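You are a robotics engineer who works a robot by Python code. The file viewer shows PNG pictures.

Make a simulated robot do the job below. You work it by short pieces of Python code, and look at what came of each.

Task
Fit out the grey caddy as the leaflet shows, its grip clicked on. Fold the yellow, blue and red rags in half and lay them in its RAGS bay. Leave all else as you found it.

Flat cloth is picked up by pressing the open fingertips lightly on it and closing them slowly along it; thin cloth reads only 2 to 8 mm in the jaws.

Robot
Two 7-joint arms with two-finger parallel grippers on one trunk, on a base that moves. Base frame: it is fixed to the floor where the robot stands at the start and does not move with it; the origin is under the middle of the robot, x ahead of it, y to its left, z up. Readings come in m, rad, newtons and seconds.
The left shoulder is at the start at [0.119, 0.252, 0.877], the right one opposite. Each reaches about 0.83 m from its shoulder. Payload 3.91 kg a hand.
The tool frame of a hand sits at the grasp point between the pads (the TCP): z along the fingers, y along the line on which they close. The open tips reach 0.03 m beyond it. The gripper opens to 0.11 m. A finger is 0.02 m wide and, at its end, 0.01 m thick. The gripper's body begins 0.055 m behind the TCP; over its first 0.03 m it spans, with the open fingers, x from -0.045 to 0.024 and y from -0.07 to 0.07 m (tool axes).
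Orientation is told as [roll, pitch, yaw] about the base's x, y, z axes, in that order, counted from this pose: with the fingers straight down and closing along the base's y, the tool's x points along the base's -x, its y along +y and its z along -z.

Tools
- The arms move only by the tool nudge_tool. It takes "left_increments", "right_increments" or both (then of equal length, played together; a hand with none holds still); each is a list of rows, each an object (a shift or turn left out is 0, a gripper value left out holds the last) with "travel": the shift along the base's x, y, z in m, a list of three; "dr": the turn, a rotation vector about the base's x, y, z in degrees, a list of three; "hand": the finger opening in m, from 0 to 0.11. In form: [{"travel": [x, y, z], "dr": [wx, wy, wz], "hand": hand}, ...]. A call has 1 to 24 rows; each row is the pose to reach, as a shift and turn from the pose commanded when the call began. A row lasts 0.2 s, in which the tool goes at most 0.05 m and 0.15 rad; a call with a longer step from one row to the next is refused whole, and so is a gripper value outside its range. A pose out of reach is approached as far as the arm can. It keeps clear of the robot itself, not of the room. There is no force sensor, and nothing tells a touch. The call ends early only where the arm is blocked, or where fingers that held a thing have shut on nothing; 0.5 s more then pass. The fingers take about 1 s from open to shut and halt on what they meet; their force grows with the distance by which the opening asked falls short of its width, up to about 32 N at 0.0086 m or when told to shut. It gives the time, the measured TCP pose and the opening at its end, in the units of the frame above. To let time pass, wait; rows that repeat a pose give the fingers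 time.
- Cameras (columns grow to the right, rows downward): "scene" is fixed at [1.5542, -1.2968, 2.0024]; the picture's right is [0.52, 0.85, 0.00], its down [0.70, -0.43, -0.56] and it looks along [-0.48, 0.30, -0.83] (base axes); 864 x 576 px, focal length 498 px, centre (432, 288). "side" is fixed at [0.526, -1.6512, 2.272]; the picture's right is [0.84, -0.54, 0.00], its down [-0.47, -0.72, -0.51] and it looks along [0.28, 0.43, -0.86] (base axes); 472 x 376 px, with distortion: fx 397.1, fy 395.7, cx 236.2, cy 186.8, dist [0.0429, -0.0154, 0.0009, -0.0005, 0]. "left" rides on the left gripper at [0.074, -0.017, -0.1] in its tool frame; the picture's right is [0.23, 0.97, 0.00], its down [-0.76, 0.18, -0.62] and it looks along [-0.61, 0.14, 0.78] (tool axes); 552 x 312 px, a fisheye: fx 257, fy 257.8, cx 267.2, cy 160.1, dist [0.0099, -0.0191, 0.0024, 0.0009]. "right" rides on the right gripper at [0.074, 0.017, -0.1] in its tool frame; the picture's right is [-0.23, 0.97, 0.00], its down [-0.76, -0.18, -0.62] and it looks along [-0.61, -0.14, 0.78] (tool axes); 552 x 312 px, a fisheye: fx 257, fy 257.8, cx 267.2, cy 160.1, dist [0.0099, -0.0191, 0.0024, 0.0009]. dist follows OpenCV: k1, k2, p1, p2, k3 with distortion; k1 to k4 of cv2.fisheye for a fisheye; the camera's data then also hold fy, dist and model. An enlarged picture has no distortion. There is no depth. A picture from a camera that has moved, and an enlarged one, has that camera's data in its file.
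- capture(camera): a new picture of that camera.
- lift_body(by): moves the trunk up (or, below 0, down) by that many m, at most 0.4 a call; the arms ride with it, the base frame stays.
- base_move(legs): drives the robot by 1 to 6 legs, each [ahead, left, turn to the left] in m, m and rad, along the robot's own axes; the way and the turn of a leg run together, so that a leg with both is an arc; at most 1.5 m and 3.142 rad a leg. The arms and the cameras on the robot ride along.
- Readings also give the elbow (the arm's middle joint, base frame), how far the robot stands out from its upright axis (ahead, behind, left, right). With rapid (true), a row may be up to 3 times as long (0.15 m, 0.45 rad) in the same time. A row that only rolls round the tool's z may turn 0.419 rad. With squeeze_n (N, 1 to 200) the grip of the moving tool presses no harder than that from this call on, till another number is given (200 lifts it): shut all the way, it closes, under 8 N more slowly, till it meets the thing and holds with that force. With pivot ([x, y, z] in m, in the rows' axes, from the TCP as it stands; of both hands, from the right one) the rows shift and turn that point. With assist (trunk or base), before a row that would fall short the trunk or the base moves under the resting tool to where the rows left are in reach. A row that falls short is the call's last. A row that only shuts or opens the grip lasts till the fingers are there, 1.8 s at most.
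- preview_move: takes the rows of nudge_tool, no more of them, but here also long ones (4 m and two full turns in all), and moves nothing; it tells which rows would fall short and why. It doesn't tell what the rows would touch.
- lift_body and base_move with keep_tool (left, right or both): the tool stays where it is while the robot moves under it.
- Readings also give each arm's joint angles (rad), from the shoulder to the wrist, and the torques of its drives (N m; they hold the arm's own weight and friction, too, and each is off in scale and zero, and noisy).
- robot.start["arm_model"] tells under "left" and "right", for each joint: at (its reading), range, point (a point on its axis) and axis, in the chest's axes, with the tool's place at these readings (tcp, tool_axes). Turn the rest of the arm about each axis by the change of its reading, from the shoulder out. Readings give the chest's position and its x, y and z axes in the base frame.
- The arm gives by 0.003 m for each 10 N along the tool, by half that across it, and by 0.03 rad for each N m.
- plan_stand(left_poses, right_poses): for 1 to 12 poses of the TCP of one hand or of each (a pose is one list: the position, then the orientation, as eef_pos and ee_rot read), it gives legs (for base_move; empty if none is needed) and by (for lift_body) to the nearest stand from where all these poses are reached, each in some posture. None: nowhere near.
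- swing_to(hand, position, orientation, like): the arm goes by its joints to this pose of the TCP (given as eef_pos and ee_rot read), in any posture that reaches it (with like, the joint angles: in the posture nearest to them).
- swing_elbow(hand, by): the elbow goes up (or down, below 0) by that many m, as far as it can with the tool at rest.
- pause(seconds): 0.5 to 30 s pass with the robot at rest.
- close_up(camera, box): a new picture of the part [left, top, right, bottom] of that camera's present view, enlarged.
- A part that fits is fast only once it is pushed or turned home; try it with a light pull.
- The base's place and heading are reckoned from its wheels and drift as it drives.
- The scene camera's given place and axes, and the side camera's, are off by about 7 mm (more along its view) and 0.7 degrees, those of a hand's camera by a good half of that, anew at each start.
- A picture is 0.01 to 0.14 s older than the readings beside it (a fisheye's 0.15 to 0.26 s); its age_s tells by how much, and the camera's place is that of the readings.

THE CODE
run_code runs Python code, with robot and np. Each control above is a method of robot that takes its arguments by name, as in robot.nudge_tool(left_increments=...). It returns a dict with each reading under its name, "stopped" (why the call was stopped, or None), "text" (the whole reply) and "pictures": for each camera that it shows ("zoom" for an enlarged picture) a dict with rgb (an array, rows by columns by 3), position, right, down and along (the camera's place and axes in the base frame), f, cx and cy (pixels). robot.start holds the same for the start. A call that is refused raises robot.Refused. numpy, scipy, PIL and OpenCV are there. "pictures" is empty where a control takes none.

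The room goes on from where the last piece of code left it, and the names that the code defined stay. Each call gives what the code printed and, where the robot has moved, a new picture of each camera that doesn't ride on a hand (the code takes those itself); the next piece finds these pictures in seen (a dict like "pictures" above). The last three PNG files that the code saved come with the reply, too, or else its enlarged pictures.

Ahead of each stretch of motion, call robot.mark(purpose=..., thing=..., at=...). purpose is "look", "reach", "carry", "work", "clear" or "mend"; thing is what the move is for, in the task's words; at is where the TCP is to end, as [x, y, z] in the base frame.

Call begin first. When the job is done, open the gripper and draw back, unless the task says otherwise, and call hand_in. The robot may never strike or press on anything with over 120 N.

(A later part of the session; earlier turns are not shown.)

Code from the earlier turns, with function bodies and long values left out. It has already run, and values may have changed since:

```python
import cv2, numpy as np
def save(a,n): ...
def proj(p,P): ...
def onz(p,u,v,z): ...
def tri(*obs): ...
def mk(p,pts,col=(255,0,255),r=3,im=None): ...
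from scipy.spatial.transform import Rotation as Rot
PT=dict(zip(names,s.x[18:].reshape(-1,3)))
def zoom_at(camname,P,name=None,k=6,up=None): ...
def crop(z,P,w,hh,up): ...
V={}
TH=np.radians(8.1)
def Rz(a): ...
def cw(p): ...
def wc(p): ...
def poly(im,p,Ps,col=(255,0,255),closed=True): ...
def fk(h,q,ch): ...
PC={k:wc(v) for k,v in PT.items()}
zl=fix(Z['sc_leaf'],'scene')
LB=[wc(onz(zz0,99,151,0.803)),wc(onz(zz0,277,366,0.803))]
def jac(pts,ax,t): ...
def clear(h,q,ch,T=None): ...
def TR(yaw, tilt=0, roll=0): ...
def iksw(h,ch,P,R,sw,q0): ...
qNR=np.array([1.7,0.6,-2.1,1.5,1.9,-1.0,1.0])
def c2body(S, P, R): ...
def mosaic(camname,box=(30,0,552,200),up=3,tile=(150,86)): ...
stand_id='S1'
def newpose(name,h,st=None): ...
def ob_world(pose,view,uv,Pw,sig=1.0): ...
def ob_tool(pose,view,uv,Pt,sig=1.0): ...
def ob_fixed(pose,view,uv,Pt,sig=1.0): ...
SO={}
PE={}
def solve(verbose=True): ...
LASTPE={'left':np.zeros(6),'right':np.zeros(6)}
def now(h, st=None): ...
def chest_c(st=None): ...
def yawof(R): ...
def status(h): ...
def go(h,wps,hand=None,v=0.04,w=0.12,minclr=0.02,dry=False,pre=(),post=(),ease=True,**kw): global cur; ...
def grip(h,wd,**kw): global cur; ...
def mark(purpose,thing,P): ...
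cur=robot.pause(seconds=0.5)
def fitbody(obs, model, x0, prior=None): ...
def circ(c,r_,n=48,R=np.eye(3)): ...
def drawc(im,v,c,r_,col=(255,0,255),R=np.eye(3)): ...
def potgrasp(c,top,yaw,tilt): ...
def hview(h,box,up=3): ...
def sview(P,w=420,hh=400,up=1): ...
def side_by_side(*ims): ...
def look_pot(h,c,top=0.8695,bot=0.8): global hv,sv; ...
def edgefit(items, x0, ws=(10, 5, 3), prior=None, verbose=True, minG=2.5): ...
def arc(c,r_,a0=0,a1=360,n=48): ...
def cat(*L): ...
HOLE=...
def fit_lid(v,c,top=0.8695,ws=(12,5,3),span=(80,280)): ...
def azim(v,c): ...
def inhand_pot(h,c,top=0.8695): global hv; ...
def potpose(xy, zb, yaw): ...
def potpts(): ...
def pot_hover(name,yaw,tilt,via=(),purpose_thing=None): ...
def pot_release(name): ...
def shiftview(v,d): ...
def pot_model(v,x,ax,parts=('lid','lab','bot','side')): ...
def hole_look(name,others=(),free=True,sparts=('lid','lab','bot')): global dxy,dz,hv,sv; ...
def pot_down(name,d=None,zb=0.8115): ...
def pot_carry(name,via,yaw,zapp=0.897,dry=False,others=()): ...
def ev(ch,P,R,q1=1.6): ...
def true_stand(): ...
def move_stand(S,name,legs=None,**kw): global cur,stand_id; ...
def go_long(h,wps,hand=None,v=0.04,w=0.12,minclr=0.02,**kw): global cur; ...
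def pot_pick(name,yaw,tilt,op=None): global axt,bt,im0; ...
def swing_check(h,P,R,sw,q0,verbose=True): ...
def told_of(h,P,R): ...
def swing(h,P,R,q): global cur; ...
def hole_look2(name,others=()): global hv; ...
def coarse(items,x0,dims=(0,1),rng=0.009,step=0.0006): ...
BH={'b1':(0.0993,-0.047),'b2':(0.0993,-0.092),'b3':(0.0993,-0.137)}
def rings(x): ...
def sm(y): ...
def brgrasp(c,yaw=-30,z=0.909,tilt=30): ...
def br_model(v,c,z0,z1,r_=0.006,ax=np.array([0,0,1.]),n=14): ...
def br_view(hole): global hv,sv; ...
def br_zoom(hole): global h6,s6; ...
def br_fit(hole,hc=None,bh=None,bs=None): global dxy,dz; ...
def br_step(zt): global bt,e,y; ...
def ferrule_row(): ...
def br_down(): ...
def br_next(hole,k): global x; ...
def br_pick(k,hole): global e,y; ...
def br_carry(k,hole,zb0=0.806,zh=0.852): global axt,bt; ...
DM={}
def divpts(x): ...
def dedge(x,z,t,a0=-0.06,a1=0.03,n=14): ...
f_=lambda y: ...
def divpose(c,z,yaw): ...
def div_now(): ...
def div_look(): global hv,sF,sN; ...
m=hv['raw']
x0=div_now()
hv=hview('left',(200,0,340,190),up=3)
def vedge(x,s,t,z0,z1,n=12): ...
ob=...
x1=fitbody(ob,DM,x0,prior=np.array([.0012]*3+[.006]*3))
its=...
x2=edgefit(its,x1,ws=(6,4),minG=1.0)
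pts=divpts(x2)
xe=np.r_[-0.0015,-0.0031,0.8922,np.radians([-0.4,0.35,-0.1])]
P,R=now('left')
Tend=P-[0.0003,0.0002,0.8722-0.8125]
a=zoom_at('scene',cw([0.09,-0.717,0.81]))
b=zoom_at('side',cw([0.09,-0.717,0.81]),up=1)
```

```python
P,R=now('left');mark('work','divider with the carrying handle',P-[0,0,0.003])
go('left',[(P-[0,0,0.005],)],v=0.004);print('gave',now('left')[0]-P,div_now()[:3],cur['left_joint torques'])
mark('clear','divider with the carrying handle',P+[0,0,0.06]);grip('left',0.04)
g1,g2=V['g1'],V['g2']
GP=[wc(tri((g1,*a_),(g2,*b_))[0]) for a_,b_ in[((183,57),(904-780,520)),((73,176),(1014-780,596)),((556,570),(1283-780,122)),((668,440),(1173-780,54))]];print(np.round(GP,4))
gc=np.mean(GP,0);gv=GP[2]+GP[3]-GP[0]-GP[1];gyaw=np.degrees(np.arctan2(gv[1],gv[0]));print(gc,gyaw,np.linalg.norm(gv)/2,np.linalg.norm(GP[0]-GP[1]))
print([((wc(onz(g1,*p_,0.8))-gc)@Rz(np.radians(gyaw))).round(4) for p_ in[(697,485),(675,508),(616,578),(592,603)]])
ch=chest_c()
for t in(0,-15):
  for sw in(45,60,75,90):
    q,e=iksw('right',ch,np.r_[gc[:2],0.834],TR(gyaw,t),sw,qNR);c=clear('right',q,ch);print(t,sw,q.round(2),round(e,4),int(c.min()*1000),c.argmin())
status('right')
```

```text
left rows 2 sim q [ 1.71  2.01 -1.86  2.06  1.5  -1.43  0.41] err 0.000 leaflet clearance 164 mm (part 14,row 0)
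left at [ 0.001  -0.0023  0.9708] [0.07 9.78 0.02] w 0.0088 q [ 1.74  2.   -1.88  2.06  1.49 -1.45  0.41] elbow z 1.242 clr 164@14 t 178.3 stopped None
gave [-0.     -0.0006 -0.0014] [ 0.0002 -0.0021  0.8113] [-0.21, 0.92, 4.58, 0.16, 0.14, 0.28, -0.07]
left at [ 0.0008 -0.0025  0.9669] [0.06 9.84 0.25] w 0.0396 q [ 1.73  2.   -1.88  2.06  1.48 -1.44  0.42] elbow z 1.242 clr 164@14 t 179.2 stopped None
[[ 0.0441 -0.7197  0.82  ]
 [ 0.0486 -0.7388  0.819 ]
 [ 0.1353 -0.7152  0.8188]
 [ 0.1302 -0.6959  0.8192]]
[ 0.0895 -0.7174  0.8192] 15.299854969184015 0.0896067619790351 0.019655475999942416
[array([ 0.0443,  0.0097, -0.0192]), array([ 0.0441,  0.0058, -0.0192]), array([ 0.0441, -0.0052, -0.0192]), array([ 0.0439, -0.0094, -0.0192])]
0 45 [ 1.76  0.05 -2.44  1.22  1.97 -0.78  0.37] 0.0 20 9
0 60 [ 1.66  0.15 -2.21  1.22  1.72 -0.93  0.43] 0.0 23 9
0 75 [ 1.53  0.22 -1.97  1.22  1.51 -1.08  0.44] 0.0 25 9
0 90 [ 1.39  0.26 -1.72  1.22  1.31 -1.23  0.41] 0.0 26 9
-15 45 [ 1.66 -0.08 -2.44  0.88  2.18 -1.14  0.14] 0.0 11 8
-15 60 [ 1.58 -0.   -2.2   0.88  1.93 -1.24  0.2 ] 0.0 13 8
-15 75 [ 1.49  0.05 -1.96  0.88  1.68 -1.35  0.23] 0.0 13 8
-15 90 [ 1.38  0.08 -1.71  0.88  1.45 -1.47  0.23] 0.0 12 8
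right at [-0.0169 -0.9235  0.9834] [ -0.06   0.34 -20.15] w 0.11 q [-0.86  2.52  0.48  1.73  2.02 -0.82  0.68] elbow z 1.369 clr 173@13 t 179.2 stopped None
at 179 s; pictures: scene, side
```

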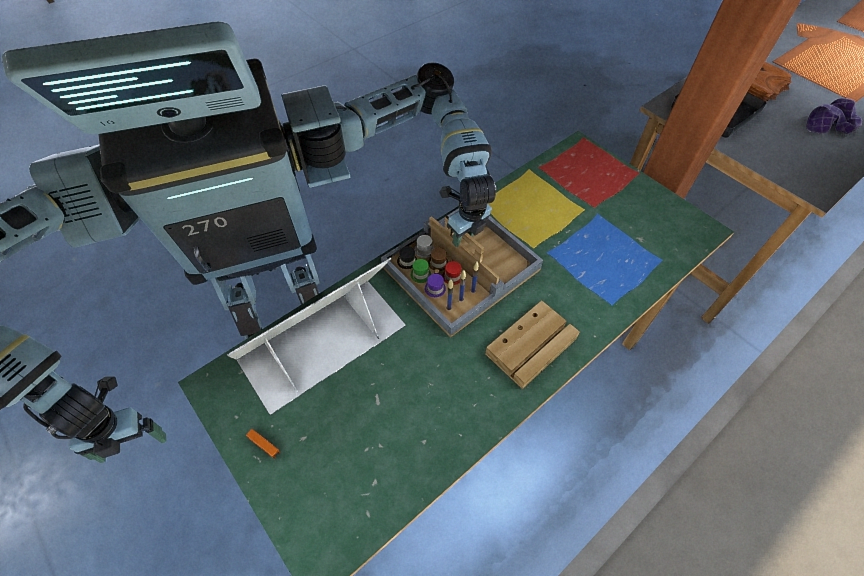

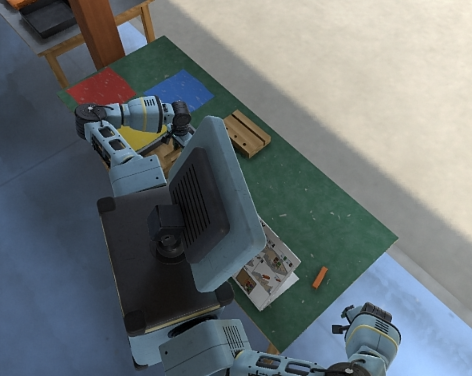

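```python
P,R=now('left');go('left',[(P+[0,0,0.05],),(P+[-0.01,0.03,0.09],)])
for Pq in([0.05,-0.92,0.99],[0.0,-0.98,1.0]): q=swing_check('right',Pq,TR(gyaw-10),70,qNR)
```

```text
left rows 4 sim q [ 1.77  2.11 -1.61  2.06  1.6  -1.72  0.31] err 0.000 leaflet clearance 163 mm (part 14,row 0)
left at [-0.0096  0.0279  1.0562] [0.12 9.95 0.3 ] w 0.0396 q [ 1.77  2.11 -1.61  2.06  1.59 -1.72  0.31] elbow z 1.245 clr 206@14 t 181.2 stopped None
[ 1.89  0.7  -2.02  1.46  1.73 -1.23  0.26] e0.0000 [([-0.02, -0.92, 0.98], 174), ([-0.07, -1.05, 1.04], 306), ([-0.14, -1.14, 1.07], 388), ([-0.21, -1.17, 1.05], 388), ([-0.24, -1.17, 1.0], 388), ([-0.23, -1.13, 0.94], 388), ([-0.18, -1.08, 0.9], 372), ([-0.11, -1.01, 0.89], 304), ([-0.05, -0.96, 0.9], 247), ([0.01, -0.93, 0.94], 198), ([0.05, -0.92, 0.99], 175)]
[ 1.96  0.89 -2.09  1.54  1.72 -1.23  0.15] e0.0000 [([-0.02, -0.92, 0.98], 174), ([-0.07, -1.05, 1.04], 302), ([-0.14, -1.13, 1.08], 388), ([-0.21, -1.17, 1.06], 388), ([-0.25, -1.17, 1.02], 388), ([-0.24, -1.14, 0.97], 388), ([-0.2, -1.1, 0.93], 388), ([-0.15, -1.05, 0.92], 339), ([-0.09, -1.01, 0.92], 288), ([-0.04, -0.98, 0.95], 247), ([-0.0, -0.98, 1.0], 228)]
at 181 s; pictures: scene, side
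```

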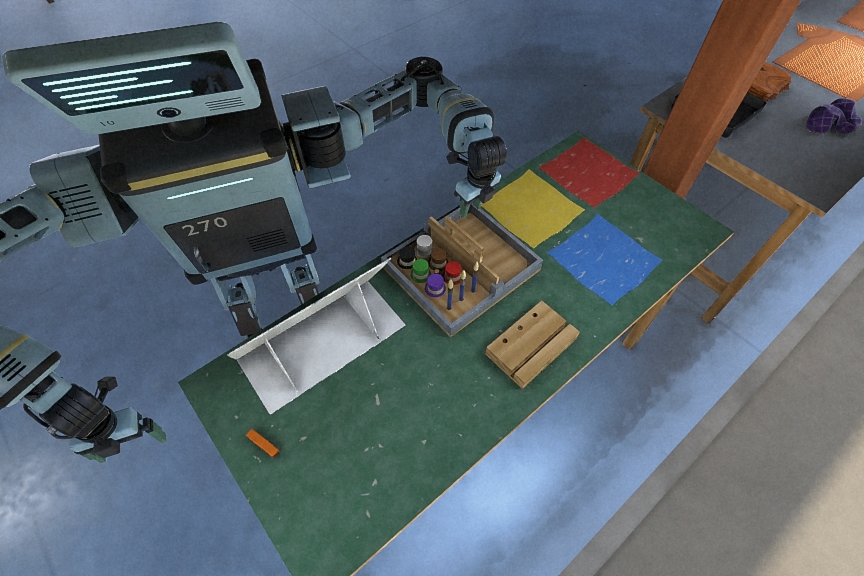

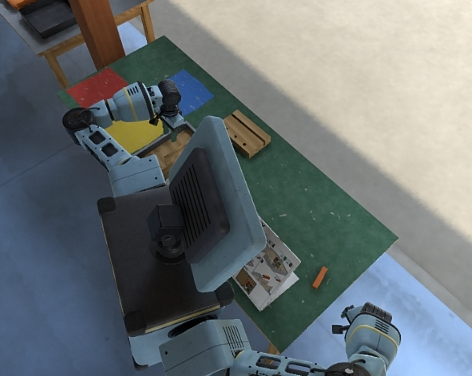

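```python
Pq=[0.04,-0.95,0.99];q=swing_check('right',Pq,TR(gyaw-5),70,qNR,False)
mark('reach','orange grip',[gc[0],gc[1],0.834])
swing('right',Pq,TR(gyaw-5),q)
newpose('R1','right');hv=hview('right',(0,0,552,200),up=2.5 if False else 2)
P,R=now('right');tp=P+np.array([[x_,y_,.03] for y_ in(-.055,.055) for x_ in(.01,-.01)])@R.T
tA=mosaic('right',box=(130,110,210,190),up=6,tile=(92,92));tB=mosaic('right',box=(330,70,410,150),up=6,tile=(92,92))
sv=sview(P-[0,0,0.03],560,480)
save(mk(hv,np.vstack([cw(tp),cw(GP),[PT['lbase'],PT['lTR']],cw([LB[1]])]),r=2),'m.png');save(side_by_side(tA['rgb'],tB['rgb'],mk(sv,cw(tp),r=2)),'a.png')
print(proj(sv,cw(tp))+[960,0])
```

```text
right at [ 0.0404 -0.9502  0.9905] [ 0.   -0.11 10.56] w 0.11 q [ 1.86  0.77 -1.98  1.43  1.7  -1.26  0.09] elbow z 1.266 clr 202@13 t 187.8 stopped None
[[1072.4848  354.5587]
 [1105.1132  395.7673]
 [1367.7401   93.6402]
 [1400.9064  131.0861]]
at 188 s; pictures: scene, side, m.png, a.png
```

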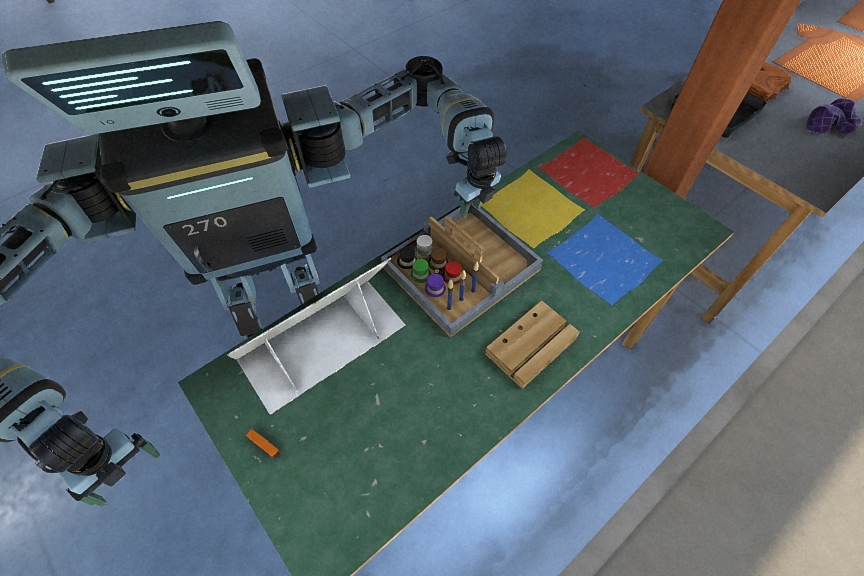

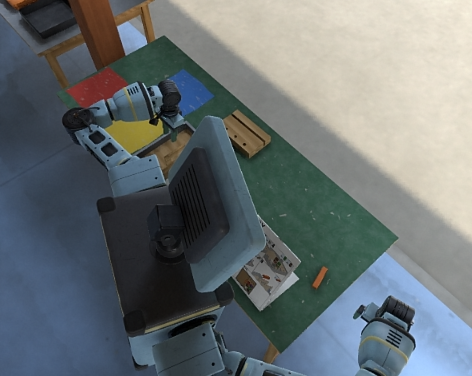

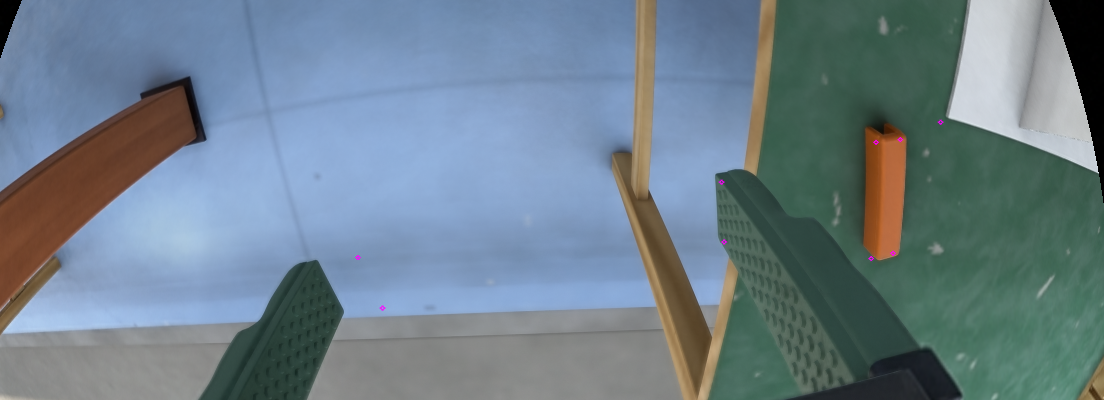

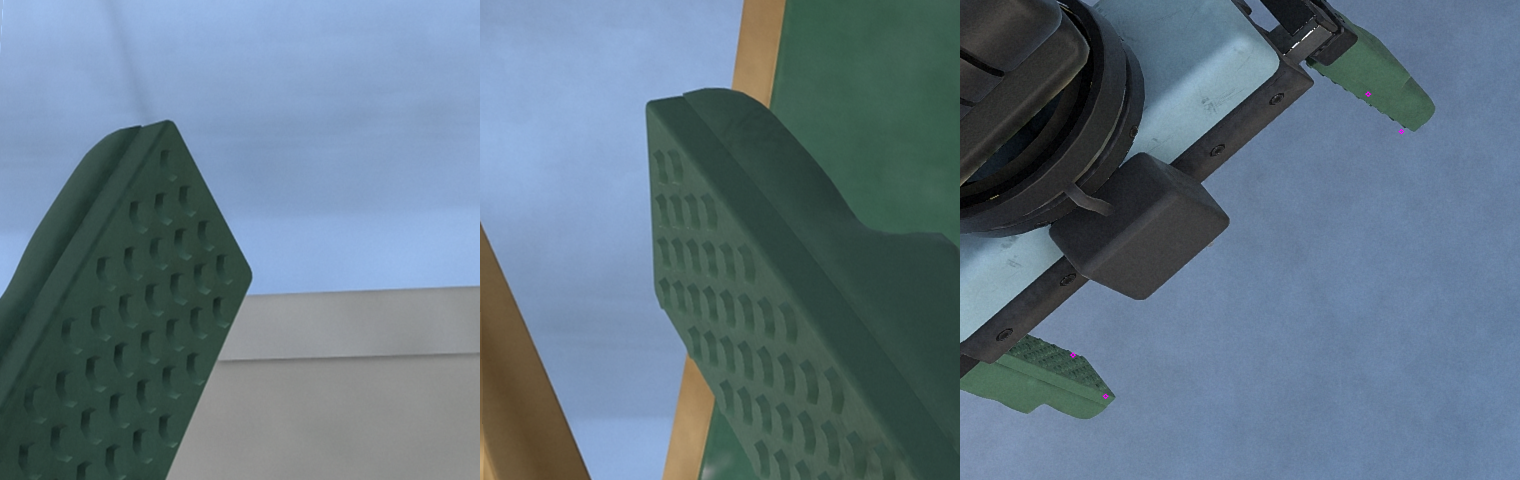

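```python
for v,uv,pt in[(tA,(172,119),[.01,-.055,.03]),(tA,(254,276),[-.01,-.055,.03]),(tB,(646-480,101),[.01,.055,.03]),(tB,(655-480,293),[-.01,.055,.03])]: ob_tool('R1',v,uv,pt,0.3)
ob_fixed('R1',sv,(1115-960,398),[-.01,-.055,.03],.6);ob_fixed('R1',sv,(1413-960,133),[-.01,.055,.03],.6);ob_fixed('R1',sv,(1082-960,356),[.01,-.055,.03],.8)
m=hv['raw'];ob_world('R1',m,(948,118),PT['lbase']+[0,0,.0015],1.5)
for uv,p_ in[((906,136),GP[0]),((881,138),GP[1]),((876,261),GP[2]),((899,256),GP[3])]: ob_world('R1',m,uv,cw(p_),1.5)
solve();LASTPE['right']=PE['R1'];status('right')
Rg=TR(gyaw);G=np.r_[gc[:2],0.8335]
wps=[([0.085,-0.80,0.93],Rg),(G+[0,0,0.035],Rg)]
go('right',wps,hand=0.045,minclr=0.015)
newpose('R2','right');hv=hview('right',(150,0,420,190));P,R=now('right');tp=P+np.array([[x_,y_,.03] for y_ in(-.0225,.0225) for x_ in(.01,-.01)])@R.T
sv=sview(P-[0,0,0.03],420,400);save(side_by_side(mk(hv,np.vstack([cw(tp),cw(GP),[PT['lbase']]]),r=2),mk(sv,cw(tp),r=2)),'m.png');print(proj(hv,cw(GP)),proj(sv,cw(tp))+[810,0])
```

```text
HE {'left': array([-0.0015,  0.0002,  0.0034, -0.0012, -0.0067, -0.0028]), 'right': array([-0.0094,  0.0049,  0.0123, -0.0023,  0.0028, -0.0024])}
SO [-0.0019 -0.0071  0.0042 -0.0265]
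PE R1 [ 0.0003  0.0013 -0.0021 -0.003   0.0013  0.0001]
t R1 [0.4 0.4]
t R1 [0.3 0.6]
f R1 [0.3 1.1 0.3]
w R1 [0.8 0.8 0.3 0.6 0.9]
right at [ 0.0417 -0.9486  0.9879] [-0.14  0.01 10.62] w 0.11 q [ 1.86  0.77 -1.98  1.43  1.7  -1.26  0.09] elbow z 1.266 clr 202@13 t 187.8 stopped None
right rows 8 sim q [ 1.62  0.24 -2.01  1.3   1.57 -1.09  0.47] err 0.000 leaflet clearance 34 mm (part 9,row 7)
right at [ 0.0893 -0.717   0.8684] [-0.01  0.25 15.08] w 0.0451 q [ 1.64  0.25 -2.02  1.31  1.59 -1.08  0.47] elbow z 1.200 clr 37@9 t 190.0 stopped None
[[311.9916  90.0139]
 [204.0801 114.0786]
 [327.677  499.1498]
 [412.628  485.1335]] [[ 958.7378  232.1453]
 [ 995.1594  261.9434]
 [1043.1291  138.5745]
 [1079.3603  167.337 ]]
at 190 s; pictures: scene, side, m.png
```

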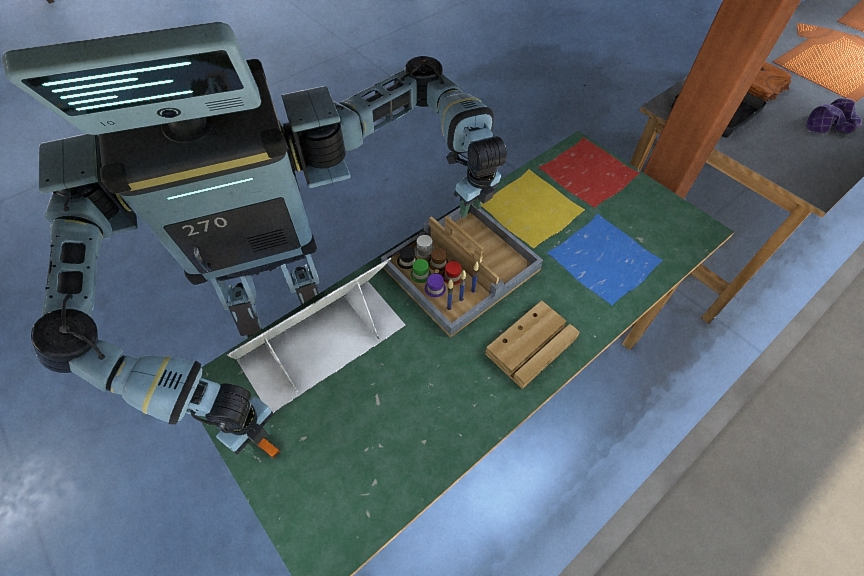

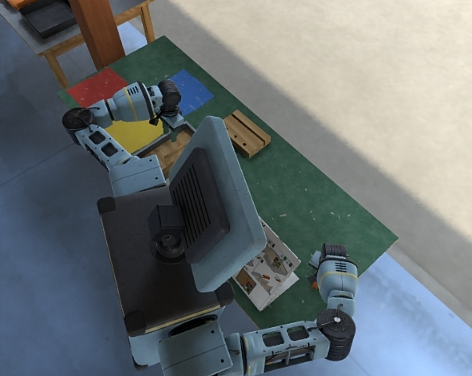

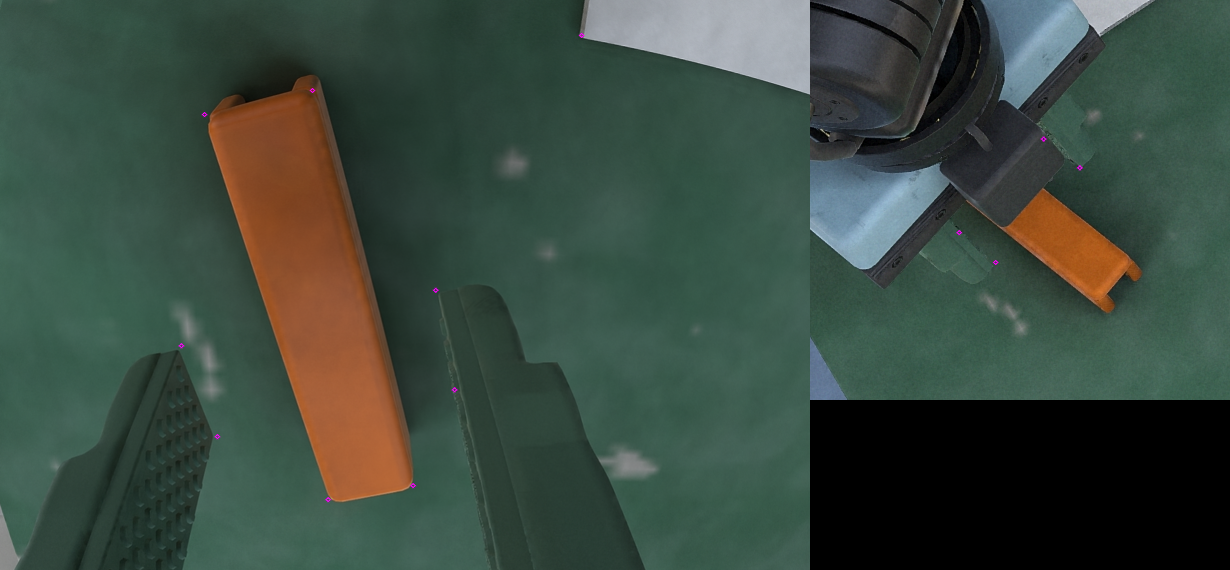

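```python
go('right',[(G+[0,0.0003,0],Rg)],v=0.02,hand=0.036,post=[0.0],squeeze_n=200,minclr=0.015)
assert 0.016<cur['right_grip_width']<0.023
P,R=now('right');gT=((np.r_[gc[:2],0.7997]-P)@R,R.T@Rz(np.radians(gyaw)));print(gT[0])
gimg=hview('right',(150,0,420,190))
SA=(-0.42,0.34,np.radians(10));s3=true_stand()
Pb,Rb=c2body(SA,[0.0,-0.002,1.14],TR(0));Pp=Rz(s3[2])@Pb+[s3[0],s3[1],0];Rp=Rz(s3[2])@Rb;print(Pp,yawof(Rp))
mark('carry','orange grip',[0,-0.002,0.99])
go('right',[(P+[0,-0.005,0.04],),([0.05,-0.82,1.0],TR(0)),(Pp,Rp)],minclr=0.015)
move_stand(SA,'SA',legs=[(-0.43,-0.1,np.radians(-5)),SA]);status('right');status('left')
newpose('RA0','right');hv=hview('right',(30,0,540,200),up=2);im=hv['rgb'].copy()
for k in HOLE: drawc(im,hv,[*HOLE[k],0.84],0.0303)
poly(im,hv,[cw([u,v,0.849]) for u,v in[(.145,-.168),(.145,.168),(-.145,.168),(-.145,-.168)]]);save(im,'m.png')
P,R=now('right');sv=sview(P-[0,0,0.03],420,400);gpts=lambda P,R:P+(gT[0]+np.array([[x_,y_,z_] for x_ in(-.0448,.0448) for y_ in(-.0098,.0098) for z_ in(0,.0195)])@gT[1].T)@R.T
save(mk(sv,cw(gpts(P,R)),r=2),'a.png');print(proj(sv,cw(gpts(P,R))))
```

```text
right rows 3 sim q [ 1.57  0.21 -2.04  1.23  1.57 -1.04  0.44] err 0.000 leaflet clearance 25 mm (part 9,row 2)
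right at [ 0.0896 -0.7172  0.8328] [-0.01 -0.15 15.03] w 0.0191 q [ 1.57  0.22 -2.03  1.24  1.55 -1.04  0.45] elbow z 1.176 clr 27@9 t 191.5 stopped None
[ 0.0002 -0.0002  0.0331]
[-0.1519 -0.9801  1.14  ] [  0.     0.   -30.04]
right rows 14 sim q [ 2.33  1.37 -1.97  2.05  1.75 -1.67  0.84] err 0.000 leaflet clearance 32 mm (part 9,row 0)
right at [-0.1521 -0.9795  1.1405] [ -0.19   0.12 -29.84] w 0.0191 q [ 2.3   1.38 -1.93  2.05  1.75 -1.69  0.83] elbow z 1.287 clr 301@19 t 194.8 stopped None
legs [[-0.165  0.347  0.263]
 [ 0.029  0.44   0.262]] stand [-0.427  0.339  0.178] stopped None
right at [-0.0028  0.0014  1.1421] [0.11 0.11 0.75] w 0.0191 q [ 2.3   1.38 -1.93  2.05  1.74 -1.69  0.83] elbow z 1.288 clr 211@20 t 202.5 stopped None
left at [-0.3932  0.945   1.0553] [ 0.52  9.97 31.12] w 0.0396 q [ 1.76  2.11 -1.61  2.06  1.6  -1.71  0.31] elbow z 1.247 clr 910@0 t 202.5 stopped None
[[119.0306 158.1598]
 [120.7284 124.0152]
 [153.1462 136.628 ]
 [155.2733 102.4039]
 [266.3363 276.1236]
 [270.0535 242.4877]
 [300.6294 253.2377]
 [304.7795 219.4987]]
at 202 s; pictures: scene, side, m.png, a.png
```

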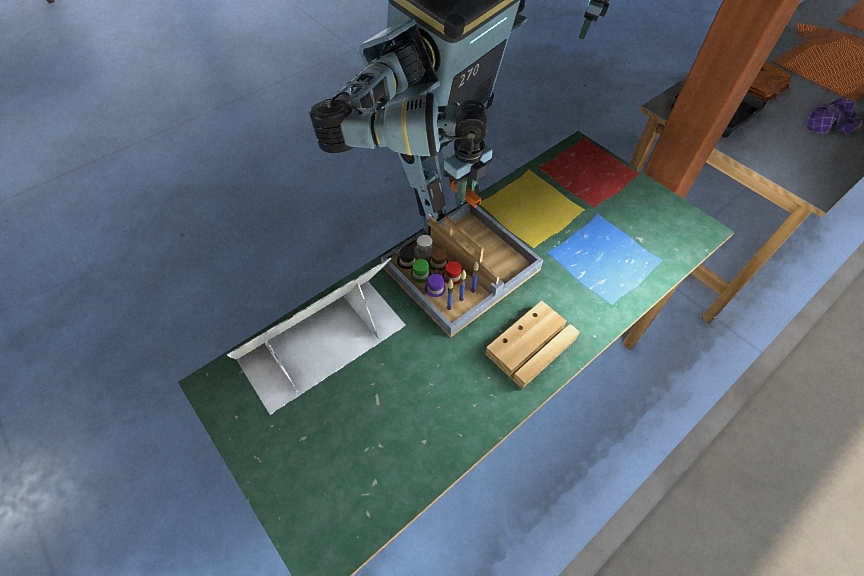

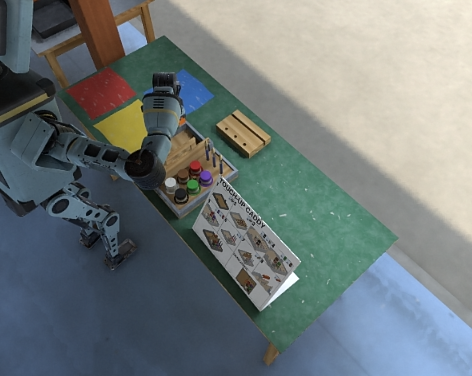

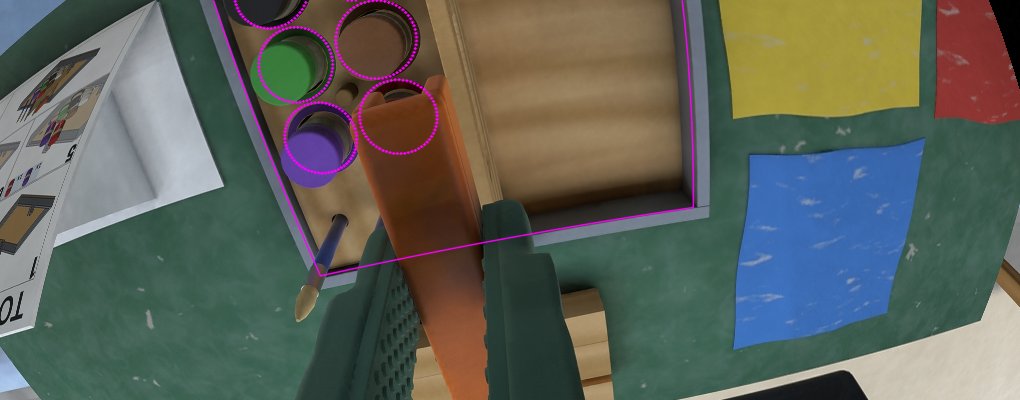

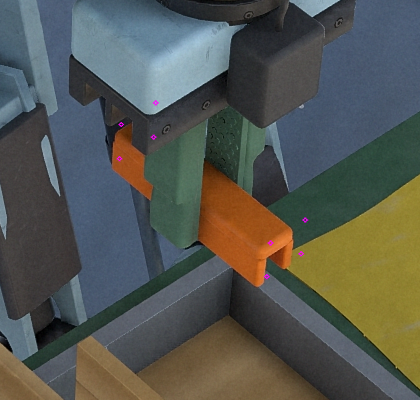

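```python
m=hv['raw']
for uv,p_,s_ in[((709,217),[.156,.179,.849],1),((733,119),PC['yFR'],1.2),((919,106),PC['yFL'],1.5),((749,154),PC['bNR'],1.2),((924,138),PC['bNL'],1.5),((734,349),PC['bFR'],1.5),((887,313),PC['bFL'],1.5),((223,186),wc(onz(zl,626,258,0.803)),1.2),((33,327),PC['lTL'],2),((340,221),[*BH['b3'],.84],1)]: ob_world('RA0',m,uv,cw(p_),s_)
gt=lambda p:gT[0]+gT[1]@np.array(p)
ob_fixed('RA0',sv,(258,287),gt([.0448,-.0098,0]),.7);ob_fixed('RA0',sv,(293,265),gt([.0448,.0098,0]),.7);ob_fixed('RA0',sv,(111,168),gt([-.0448,-.0098,0]),.9)
solve();LASTPE['right']=PE['RA0'];status('right')
def gpose(c,z,yaw=0): Rn=Rz(np.radians(yaw))@gT[1].T;return np.array([c[0],c[1],z])-Rn@gT[0],Rn
go('right',[gpose([0,-0.002],1.0),gpose([0,-0.002],0.979)],v=0.03)
newpose('RA1','right')
def grip_look():
    global hv,sv
    hv=hview('right',(170,0,330,130),up=4);sv=crop(zoom_at('scene',cw([0,0,0.975])),cw([0,0,0.975]),330,260,2);P,R=now('right');hp=[v for k,v in divpts([0,-0.002,0.8113,0,0,0]).items() if k[0]=='h']
    save(side_by_side(*[mk(v,cw(hp),(0,255,255),r=2,im=mk(v,cw(gpts(P,R)),r=2)) for v in(hv,sv)]),'m.png')
grip_look()
```

```text
HE {'left': array([-0.0015,  0.0002,  0.0034, -0.0012, -0.0067, -0.0029]), 'right': array([-0.0093,  0.0045,  0.012 , -0.0052,  0.0032, -0.0027])}
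SO [ 0.0209 -0.0052  0.0014 -0.0291]
PE RA0 [ 0.     -0.      0.0003  0.0021  0.0013 -0.0002]
w RA0 [0.7 1.8 0.5 0.8 1.4 1.2 0.6 0.9 3.8 0.9]
f RA0 [0.1 0.6 0.1]
right at [-0.0022 -0.0035  1.1396] [0.24 0.17 0.59] w 0.0191 q [ 2.3   1.38 -1.93  2.05  1.74 -1.69  0.83] elbow z 1.288 clr 205@20 t 202.5 stopped None
right rows 6 sim q [ 2.07  1.37 -2.09  2.06  1.53 -1.37  0.86] err 0.000 leaflet clearance 166 mm (part 14,row 5)
right at [-0.0004 -0.0014  1.0123] [-0.1  -0.17  0.02] w 0.0191 q [ 2.02  1.38 -2.03  2.06  1.52 -1.38  0.86] elbow z 1.260 clr 167@14 t 204.1 stopped None
at 204 s; pictures: scene, side, m.png
```

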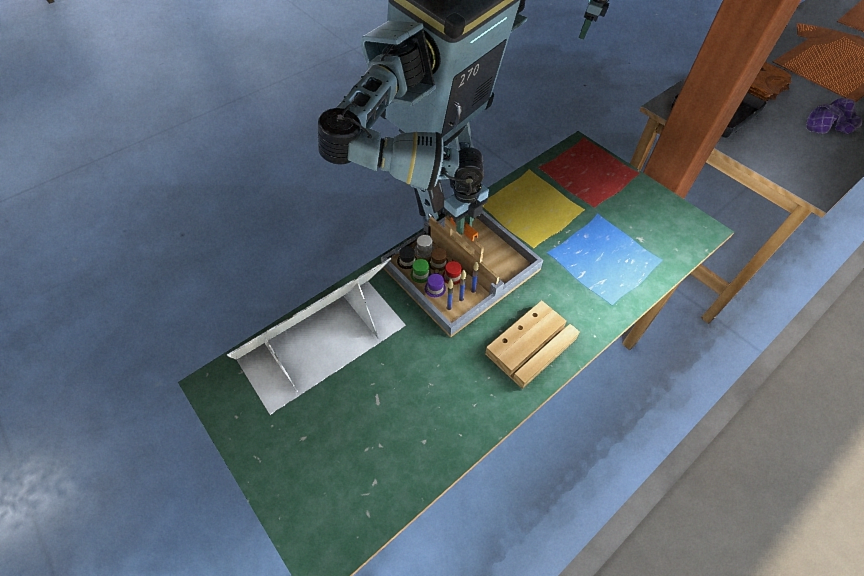

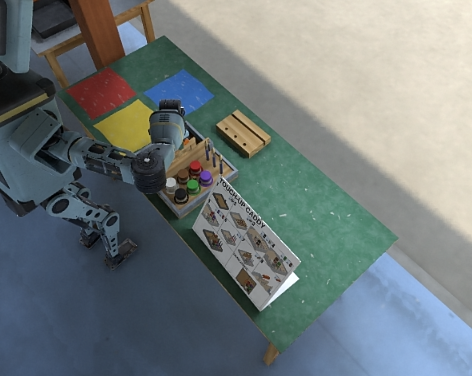

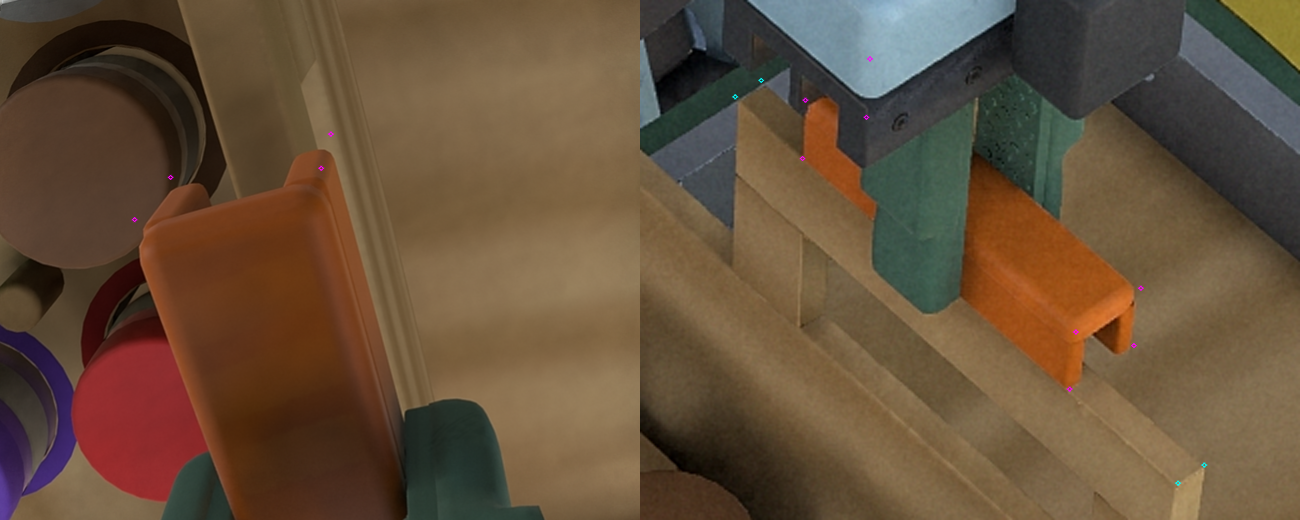

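```python
P,R=now('right');gb=P+R@gT[0];Rgp=R@gT[1];xg=np.r_[gb,Rot.from_matrix(Rgp).as_rotvec()];print(xg)
xb=np.r_[0,-0.002,0.8113,0,0,0]
def off(x,dv,dy=0,dz=0): return x+[0,dv,dz,0,0,dy]
print('hand cam: bar left edge, right edge')
for t in(-0.004,0.004): edgefit([(hv,lambda y:dedge(off(xb,y[0]),0.1597,t,-0.068,-0.046))],[0.0005],ws=(14,6),minG=0.6)
print('hand cam: grip top left edge, bottom right edge')
edgefit([(hv,lambda y:dedge(off(xg,y[0]),0.0185,-0.0095,-0.04,-0.01))],[0],ws=(12,6));edgefit([(hv,lambda y:dedge(off(xg,y[0]),0.001,0.0095,-0.04,-0.015))],[0],ws=(12,6))
print('scene: bar, grip')
edgefit([(sv,lambda y:cat(dedge(off(xb,y[0],y[1]),0.1597,0.004,0.05,0.073),dedge(off(xb,y[0],y[1]),0.1597,0.004,-0.074,-0.062),vedge(off(xb,y[0],y[1]),-.075,-.004,.14,.158)))],[0,0],ws=(8,4),minG=0.8)
edgefit([(sv,lambda y:cat(dedge(off(xg,y[0],y[1]),0.0005,-0.0095,0.015,0.043),dedge(off(xg,y[0],y[1]),0.0005,-0.0095,-0.043,-0.025)))],[0,0],ws=(8,4));edgefit([(sv,lambda y:dedge(off(xg,y[0]),0.019,0.0095,0.015,0.043))],[0],ws=(8,4))
save(mk(hv,cw(np.vstack([dedge(xb,0.1597,t,-0.068,-0.046,6)[0] for t in(-.004,.004)])),r=1),'m.png')
```

```text
[-0.0004 -0.0016  0.9792 -0.0015 -0.0004  0.0051]
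hand cam: bar left edge, right edge
fit [-0.0004] n [12] inl 12 med 0.00 mm
fit [-0.] n [7] inl 7 med 0.14 mm
hand cam: grip top left edge, bottom right edge
fit [-0.0015] n [14] inl 14 med 0.04 mm
fit [0.0001] n [14] inl 14 med 0.03 mm
scene: bar, grip
fit [-0.0002 -0.0047] n [40] inl 30 med 0.19 mm
fit [-0.0009 -0.0062] n [28] inl 28 med 0.05 mm
fit [-0.0001] n [14] inl 14 med 0.08 mm
at 204 s; pictures: m.png
```

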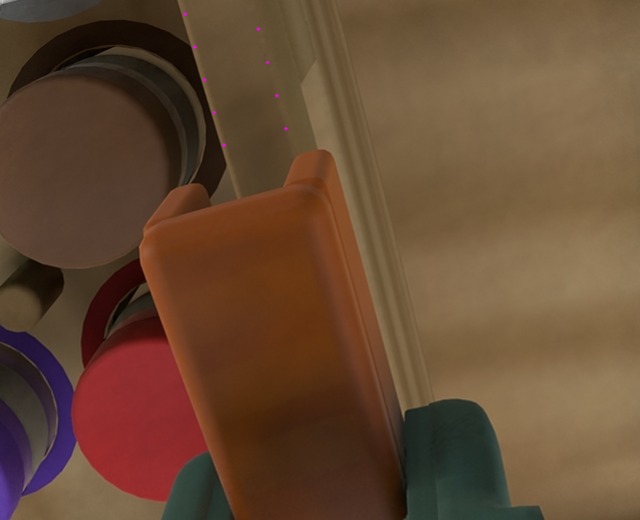

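```python
mark('work','orange grip',gpose([0,-0.002],0.9555)[0])
P0g,R0g=now('right');tq0=np.array(cur['right_joint torques'])
def gstat():
    P,R=now('right');ch=chest_c();pts,ax,t,_=fk('right',cur['right_joint angles'],ch);J=jac(pts,ax,t);dt=np.array(cur['right_joint torques'])-tq0
    print('grip bottom',(P+R@gT[0]).round(4),'dtau',dt.round(1),'force est',np.linalg.lstsq(J[:3].T,-dt,rcond=None)[0].round(1))
go('right',[(P0g+[0.0003,0,-0.006],),(P0g+[0.0003,0,-0.0257],)],v=0.005);gstat();grip_look()
```

```text
right rows 7 sim q [ 1.97  1.36 -2.06  2.04  1.48 -1.31  0.86] err 0.000 leaflet clearance 160 mm (part 8,row 6)
right at [-0.0002 -0.001   0.9916] [ 0.07 -0.23 -0.21] w 0.0191 q [ 2.04  1.36 -2.12  2.05  1.5  -1.31  0.87] elbow z 1.261 clr 163@8 t 205.8 stopped None
grip bottom [-0.0002 -0.0012  0.9585] dtau [-3.4 -0.2 -3.2 -0.4 -0.   0.2  0. ] force est [-1.9 -1.1 11.8]
at 206 s; pictures: scene, side, m.png
```

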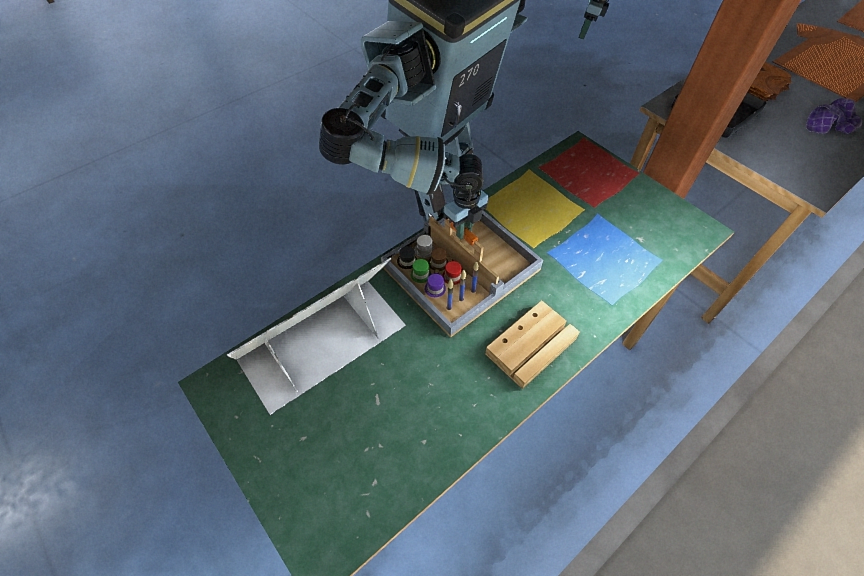

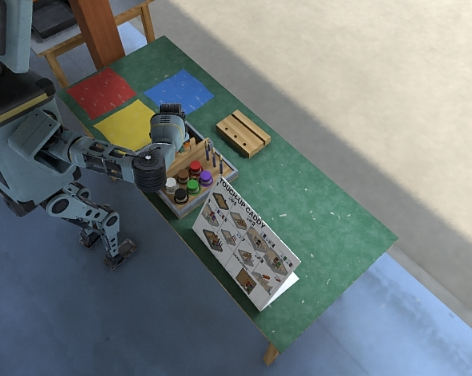

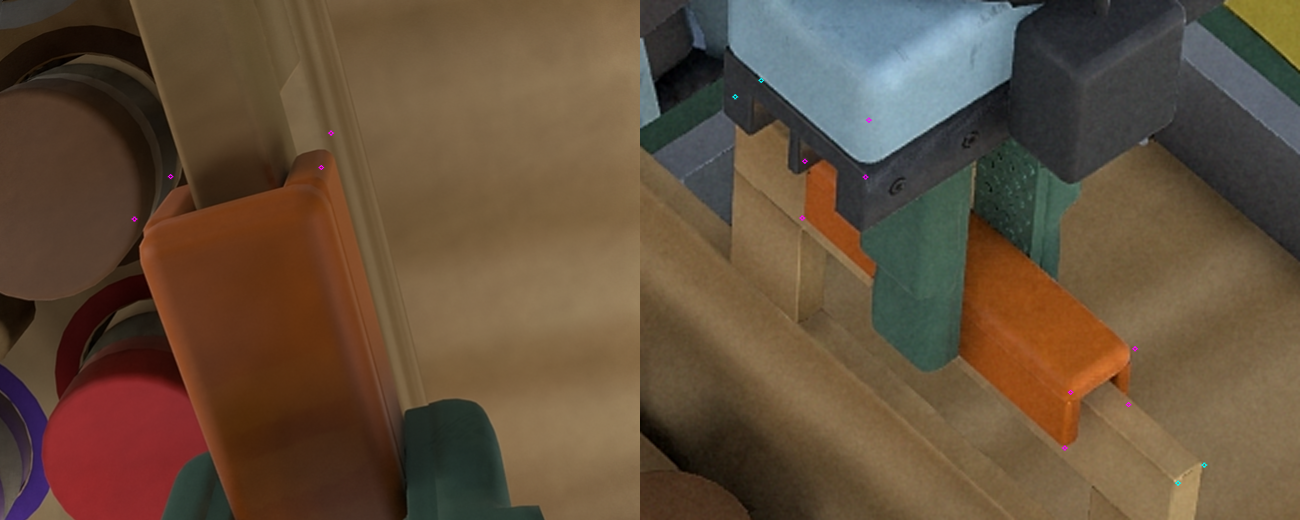

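```python
def push(h,d,n=3):
    global cur
    A=Rz(TH-SO[stand_id][3]);cur=robot.nudge_tool(**{h+'_increments':[{'travel':(A@np.array(d)*(i+1)/n).tolist()} for i in range(n)]});status(h)
push('right',[0,0,-0.006]);gstat();grip_look()
```

```text
right at [-0.0005 -0.0004  0.9909] [-0.16 -0.46 -0.15] w 0.0191 q [ 2.03  1.35 -2.11  2.05  1.49 -1.3   0.87] elbow z 1.260 clr 164@8 t 206.7 stopped None
grip bottom [-0.0004 -0.0006  0.9578] dtau [-6.8 -0.3 -6.3 -0.6 -0.2  0.6  0.1] force est [-4.  -2.4 23.7]
at 207 s; pictures: scene, side, m.png
```

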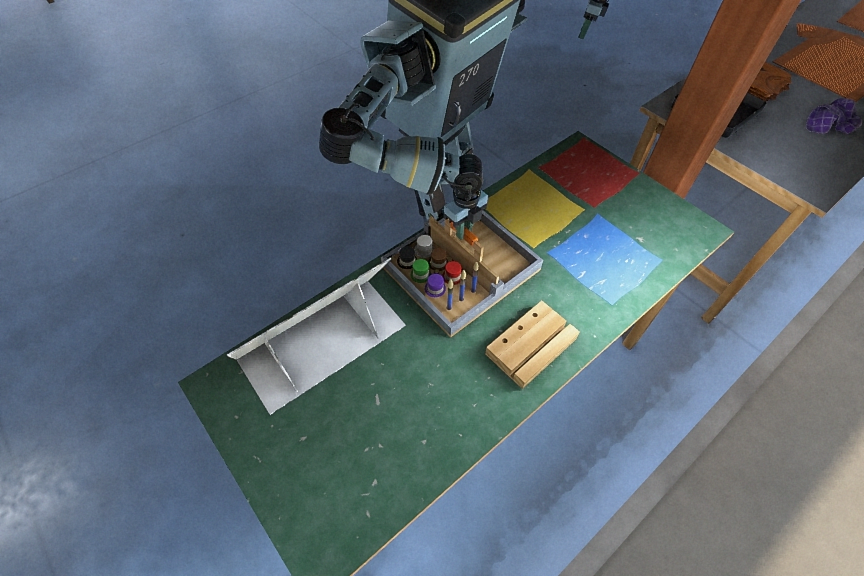

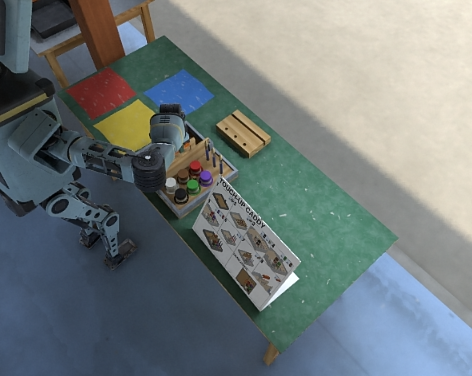

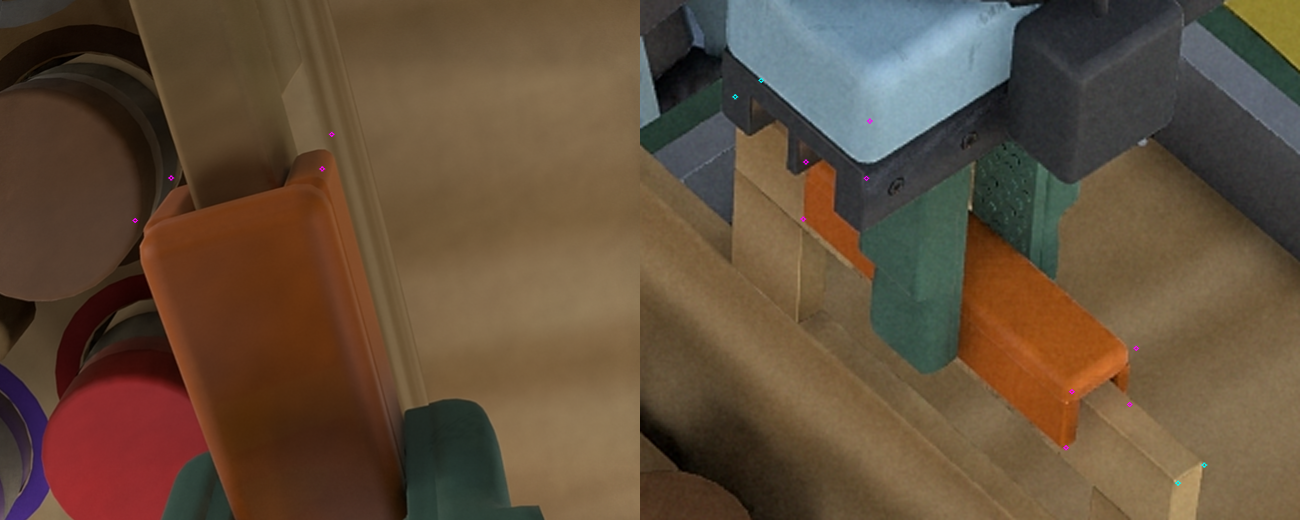

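```python
push('right',[0,-0.0005,-0.007]);gstat();grip_look()
```

```text
right at [-0.0005 -0.0002  0.9906] [-0.16 -0.52 -0.09] w 0.0194 q [ 2.03  1.35 -2.11  2.04  1.49 -1.3   0.87] elbow z 1.260 clr 164@8 t 207.5 stopped None
grip bottom [-0.0003 -0.0004  0.9575] dtau [-11.4  -0.2 -10.4  -0.5  -0.2   1.5   0.1] force est [-5.5 -4.6 38.7]
at 208 s; pictures: scene, side, m.png
```

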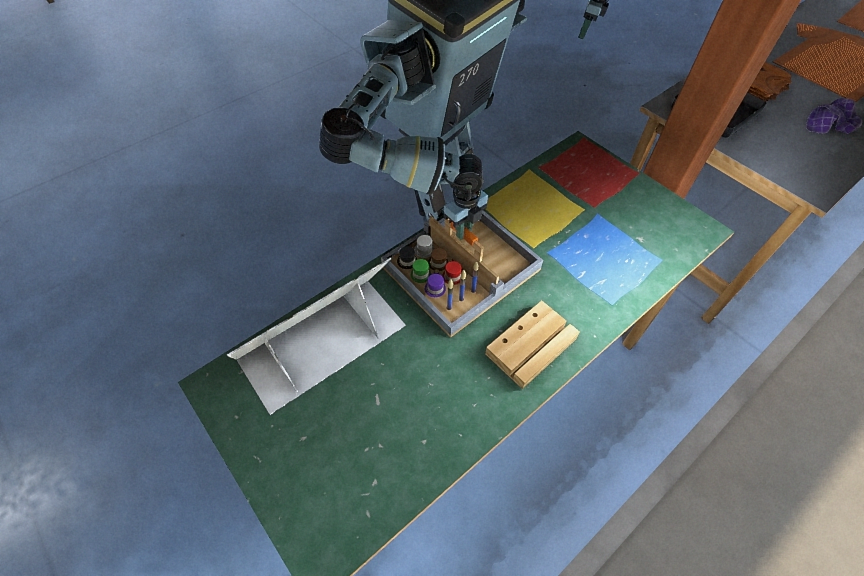

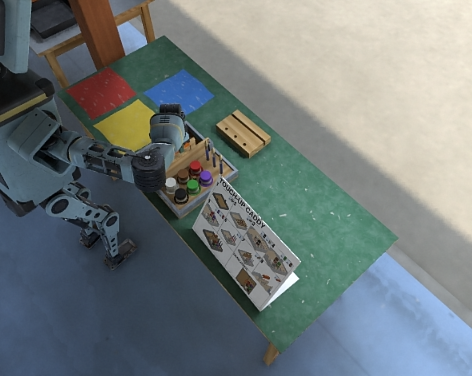

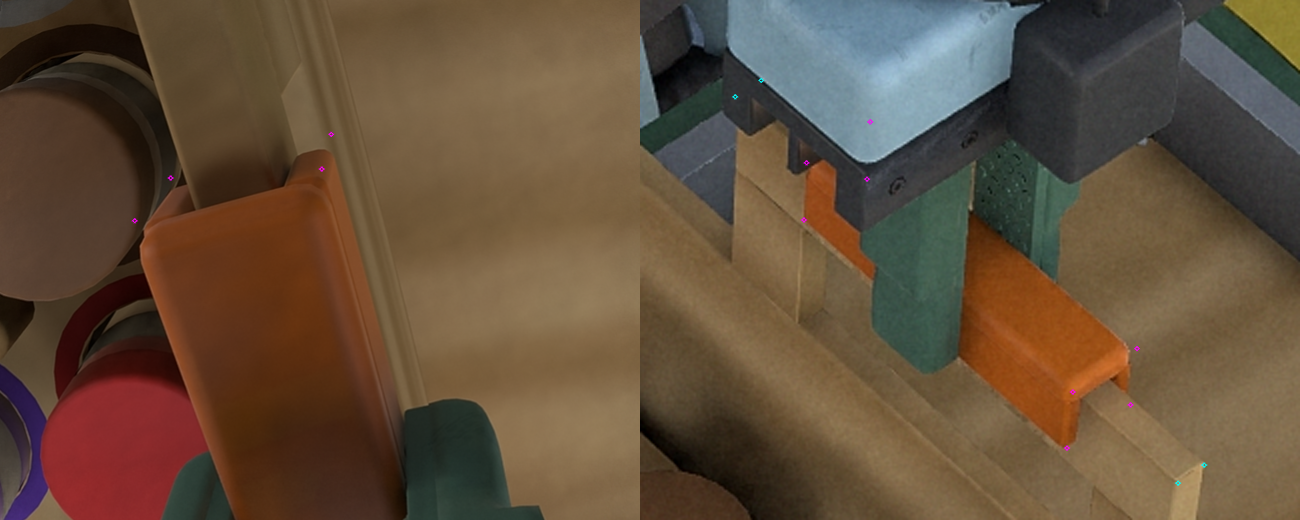

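```python
before=sview([0.11,0,0.94],260,260,2)['rgb'].copy()
push('right',[0,0,0.0225],4);gstat();after=sview([0.11,0,0.94],260,260,2)['rgb']
g=lambda i:cv2.cvtColor(i,cv2.COLOR_RGB2GRAY)
for i in(before,after):
    i=i.copy()
save(side_by_side(before,after,np.dstack([g(before),g(after),g(after)])),'m.png')
```

```text
right at [ 0.0001 -0.0018  0.9961] [ 0.13 -0.23 -0.09] w 0.0191 q [ 2.04  1.37 -2.09  2.05  1.5  -1.32  0.86] elbow z 1.260 clr 164@8 t 208.8 stopped None
grip bottom [ 0.     -0.0019  0.963 ] dtau [ 1.  -0.5  0.7 -0.4  0.  -0.3  0.1] force est [-1.   0.  -1.8]
at 209 s; pictures: scene, side, m.png
```

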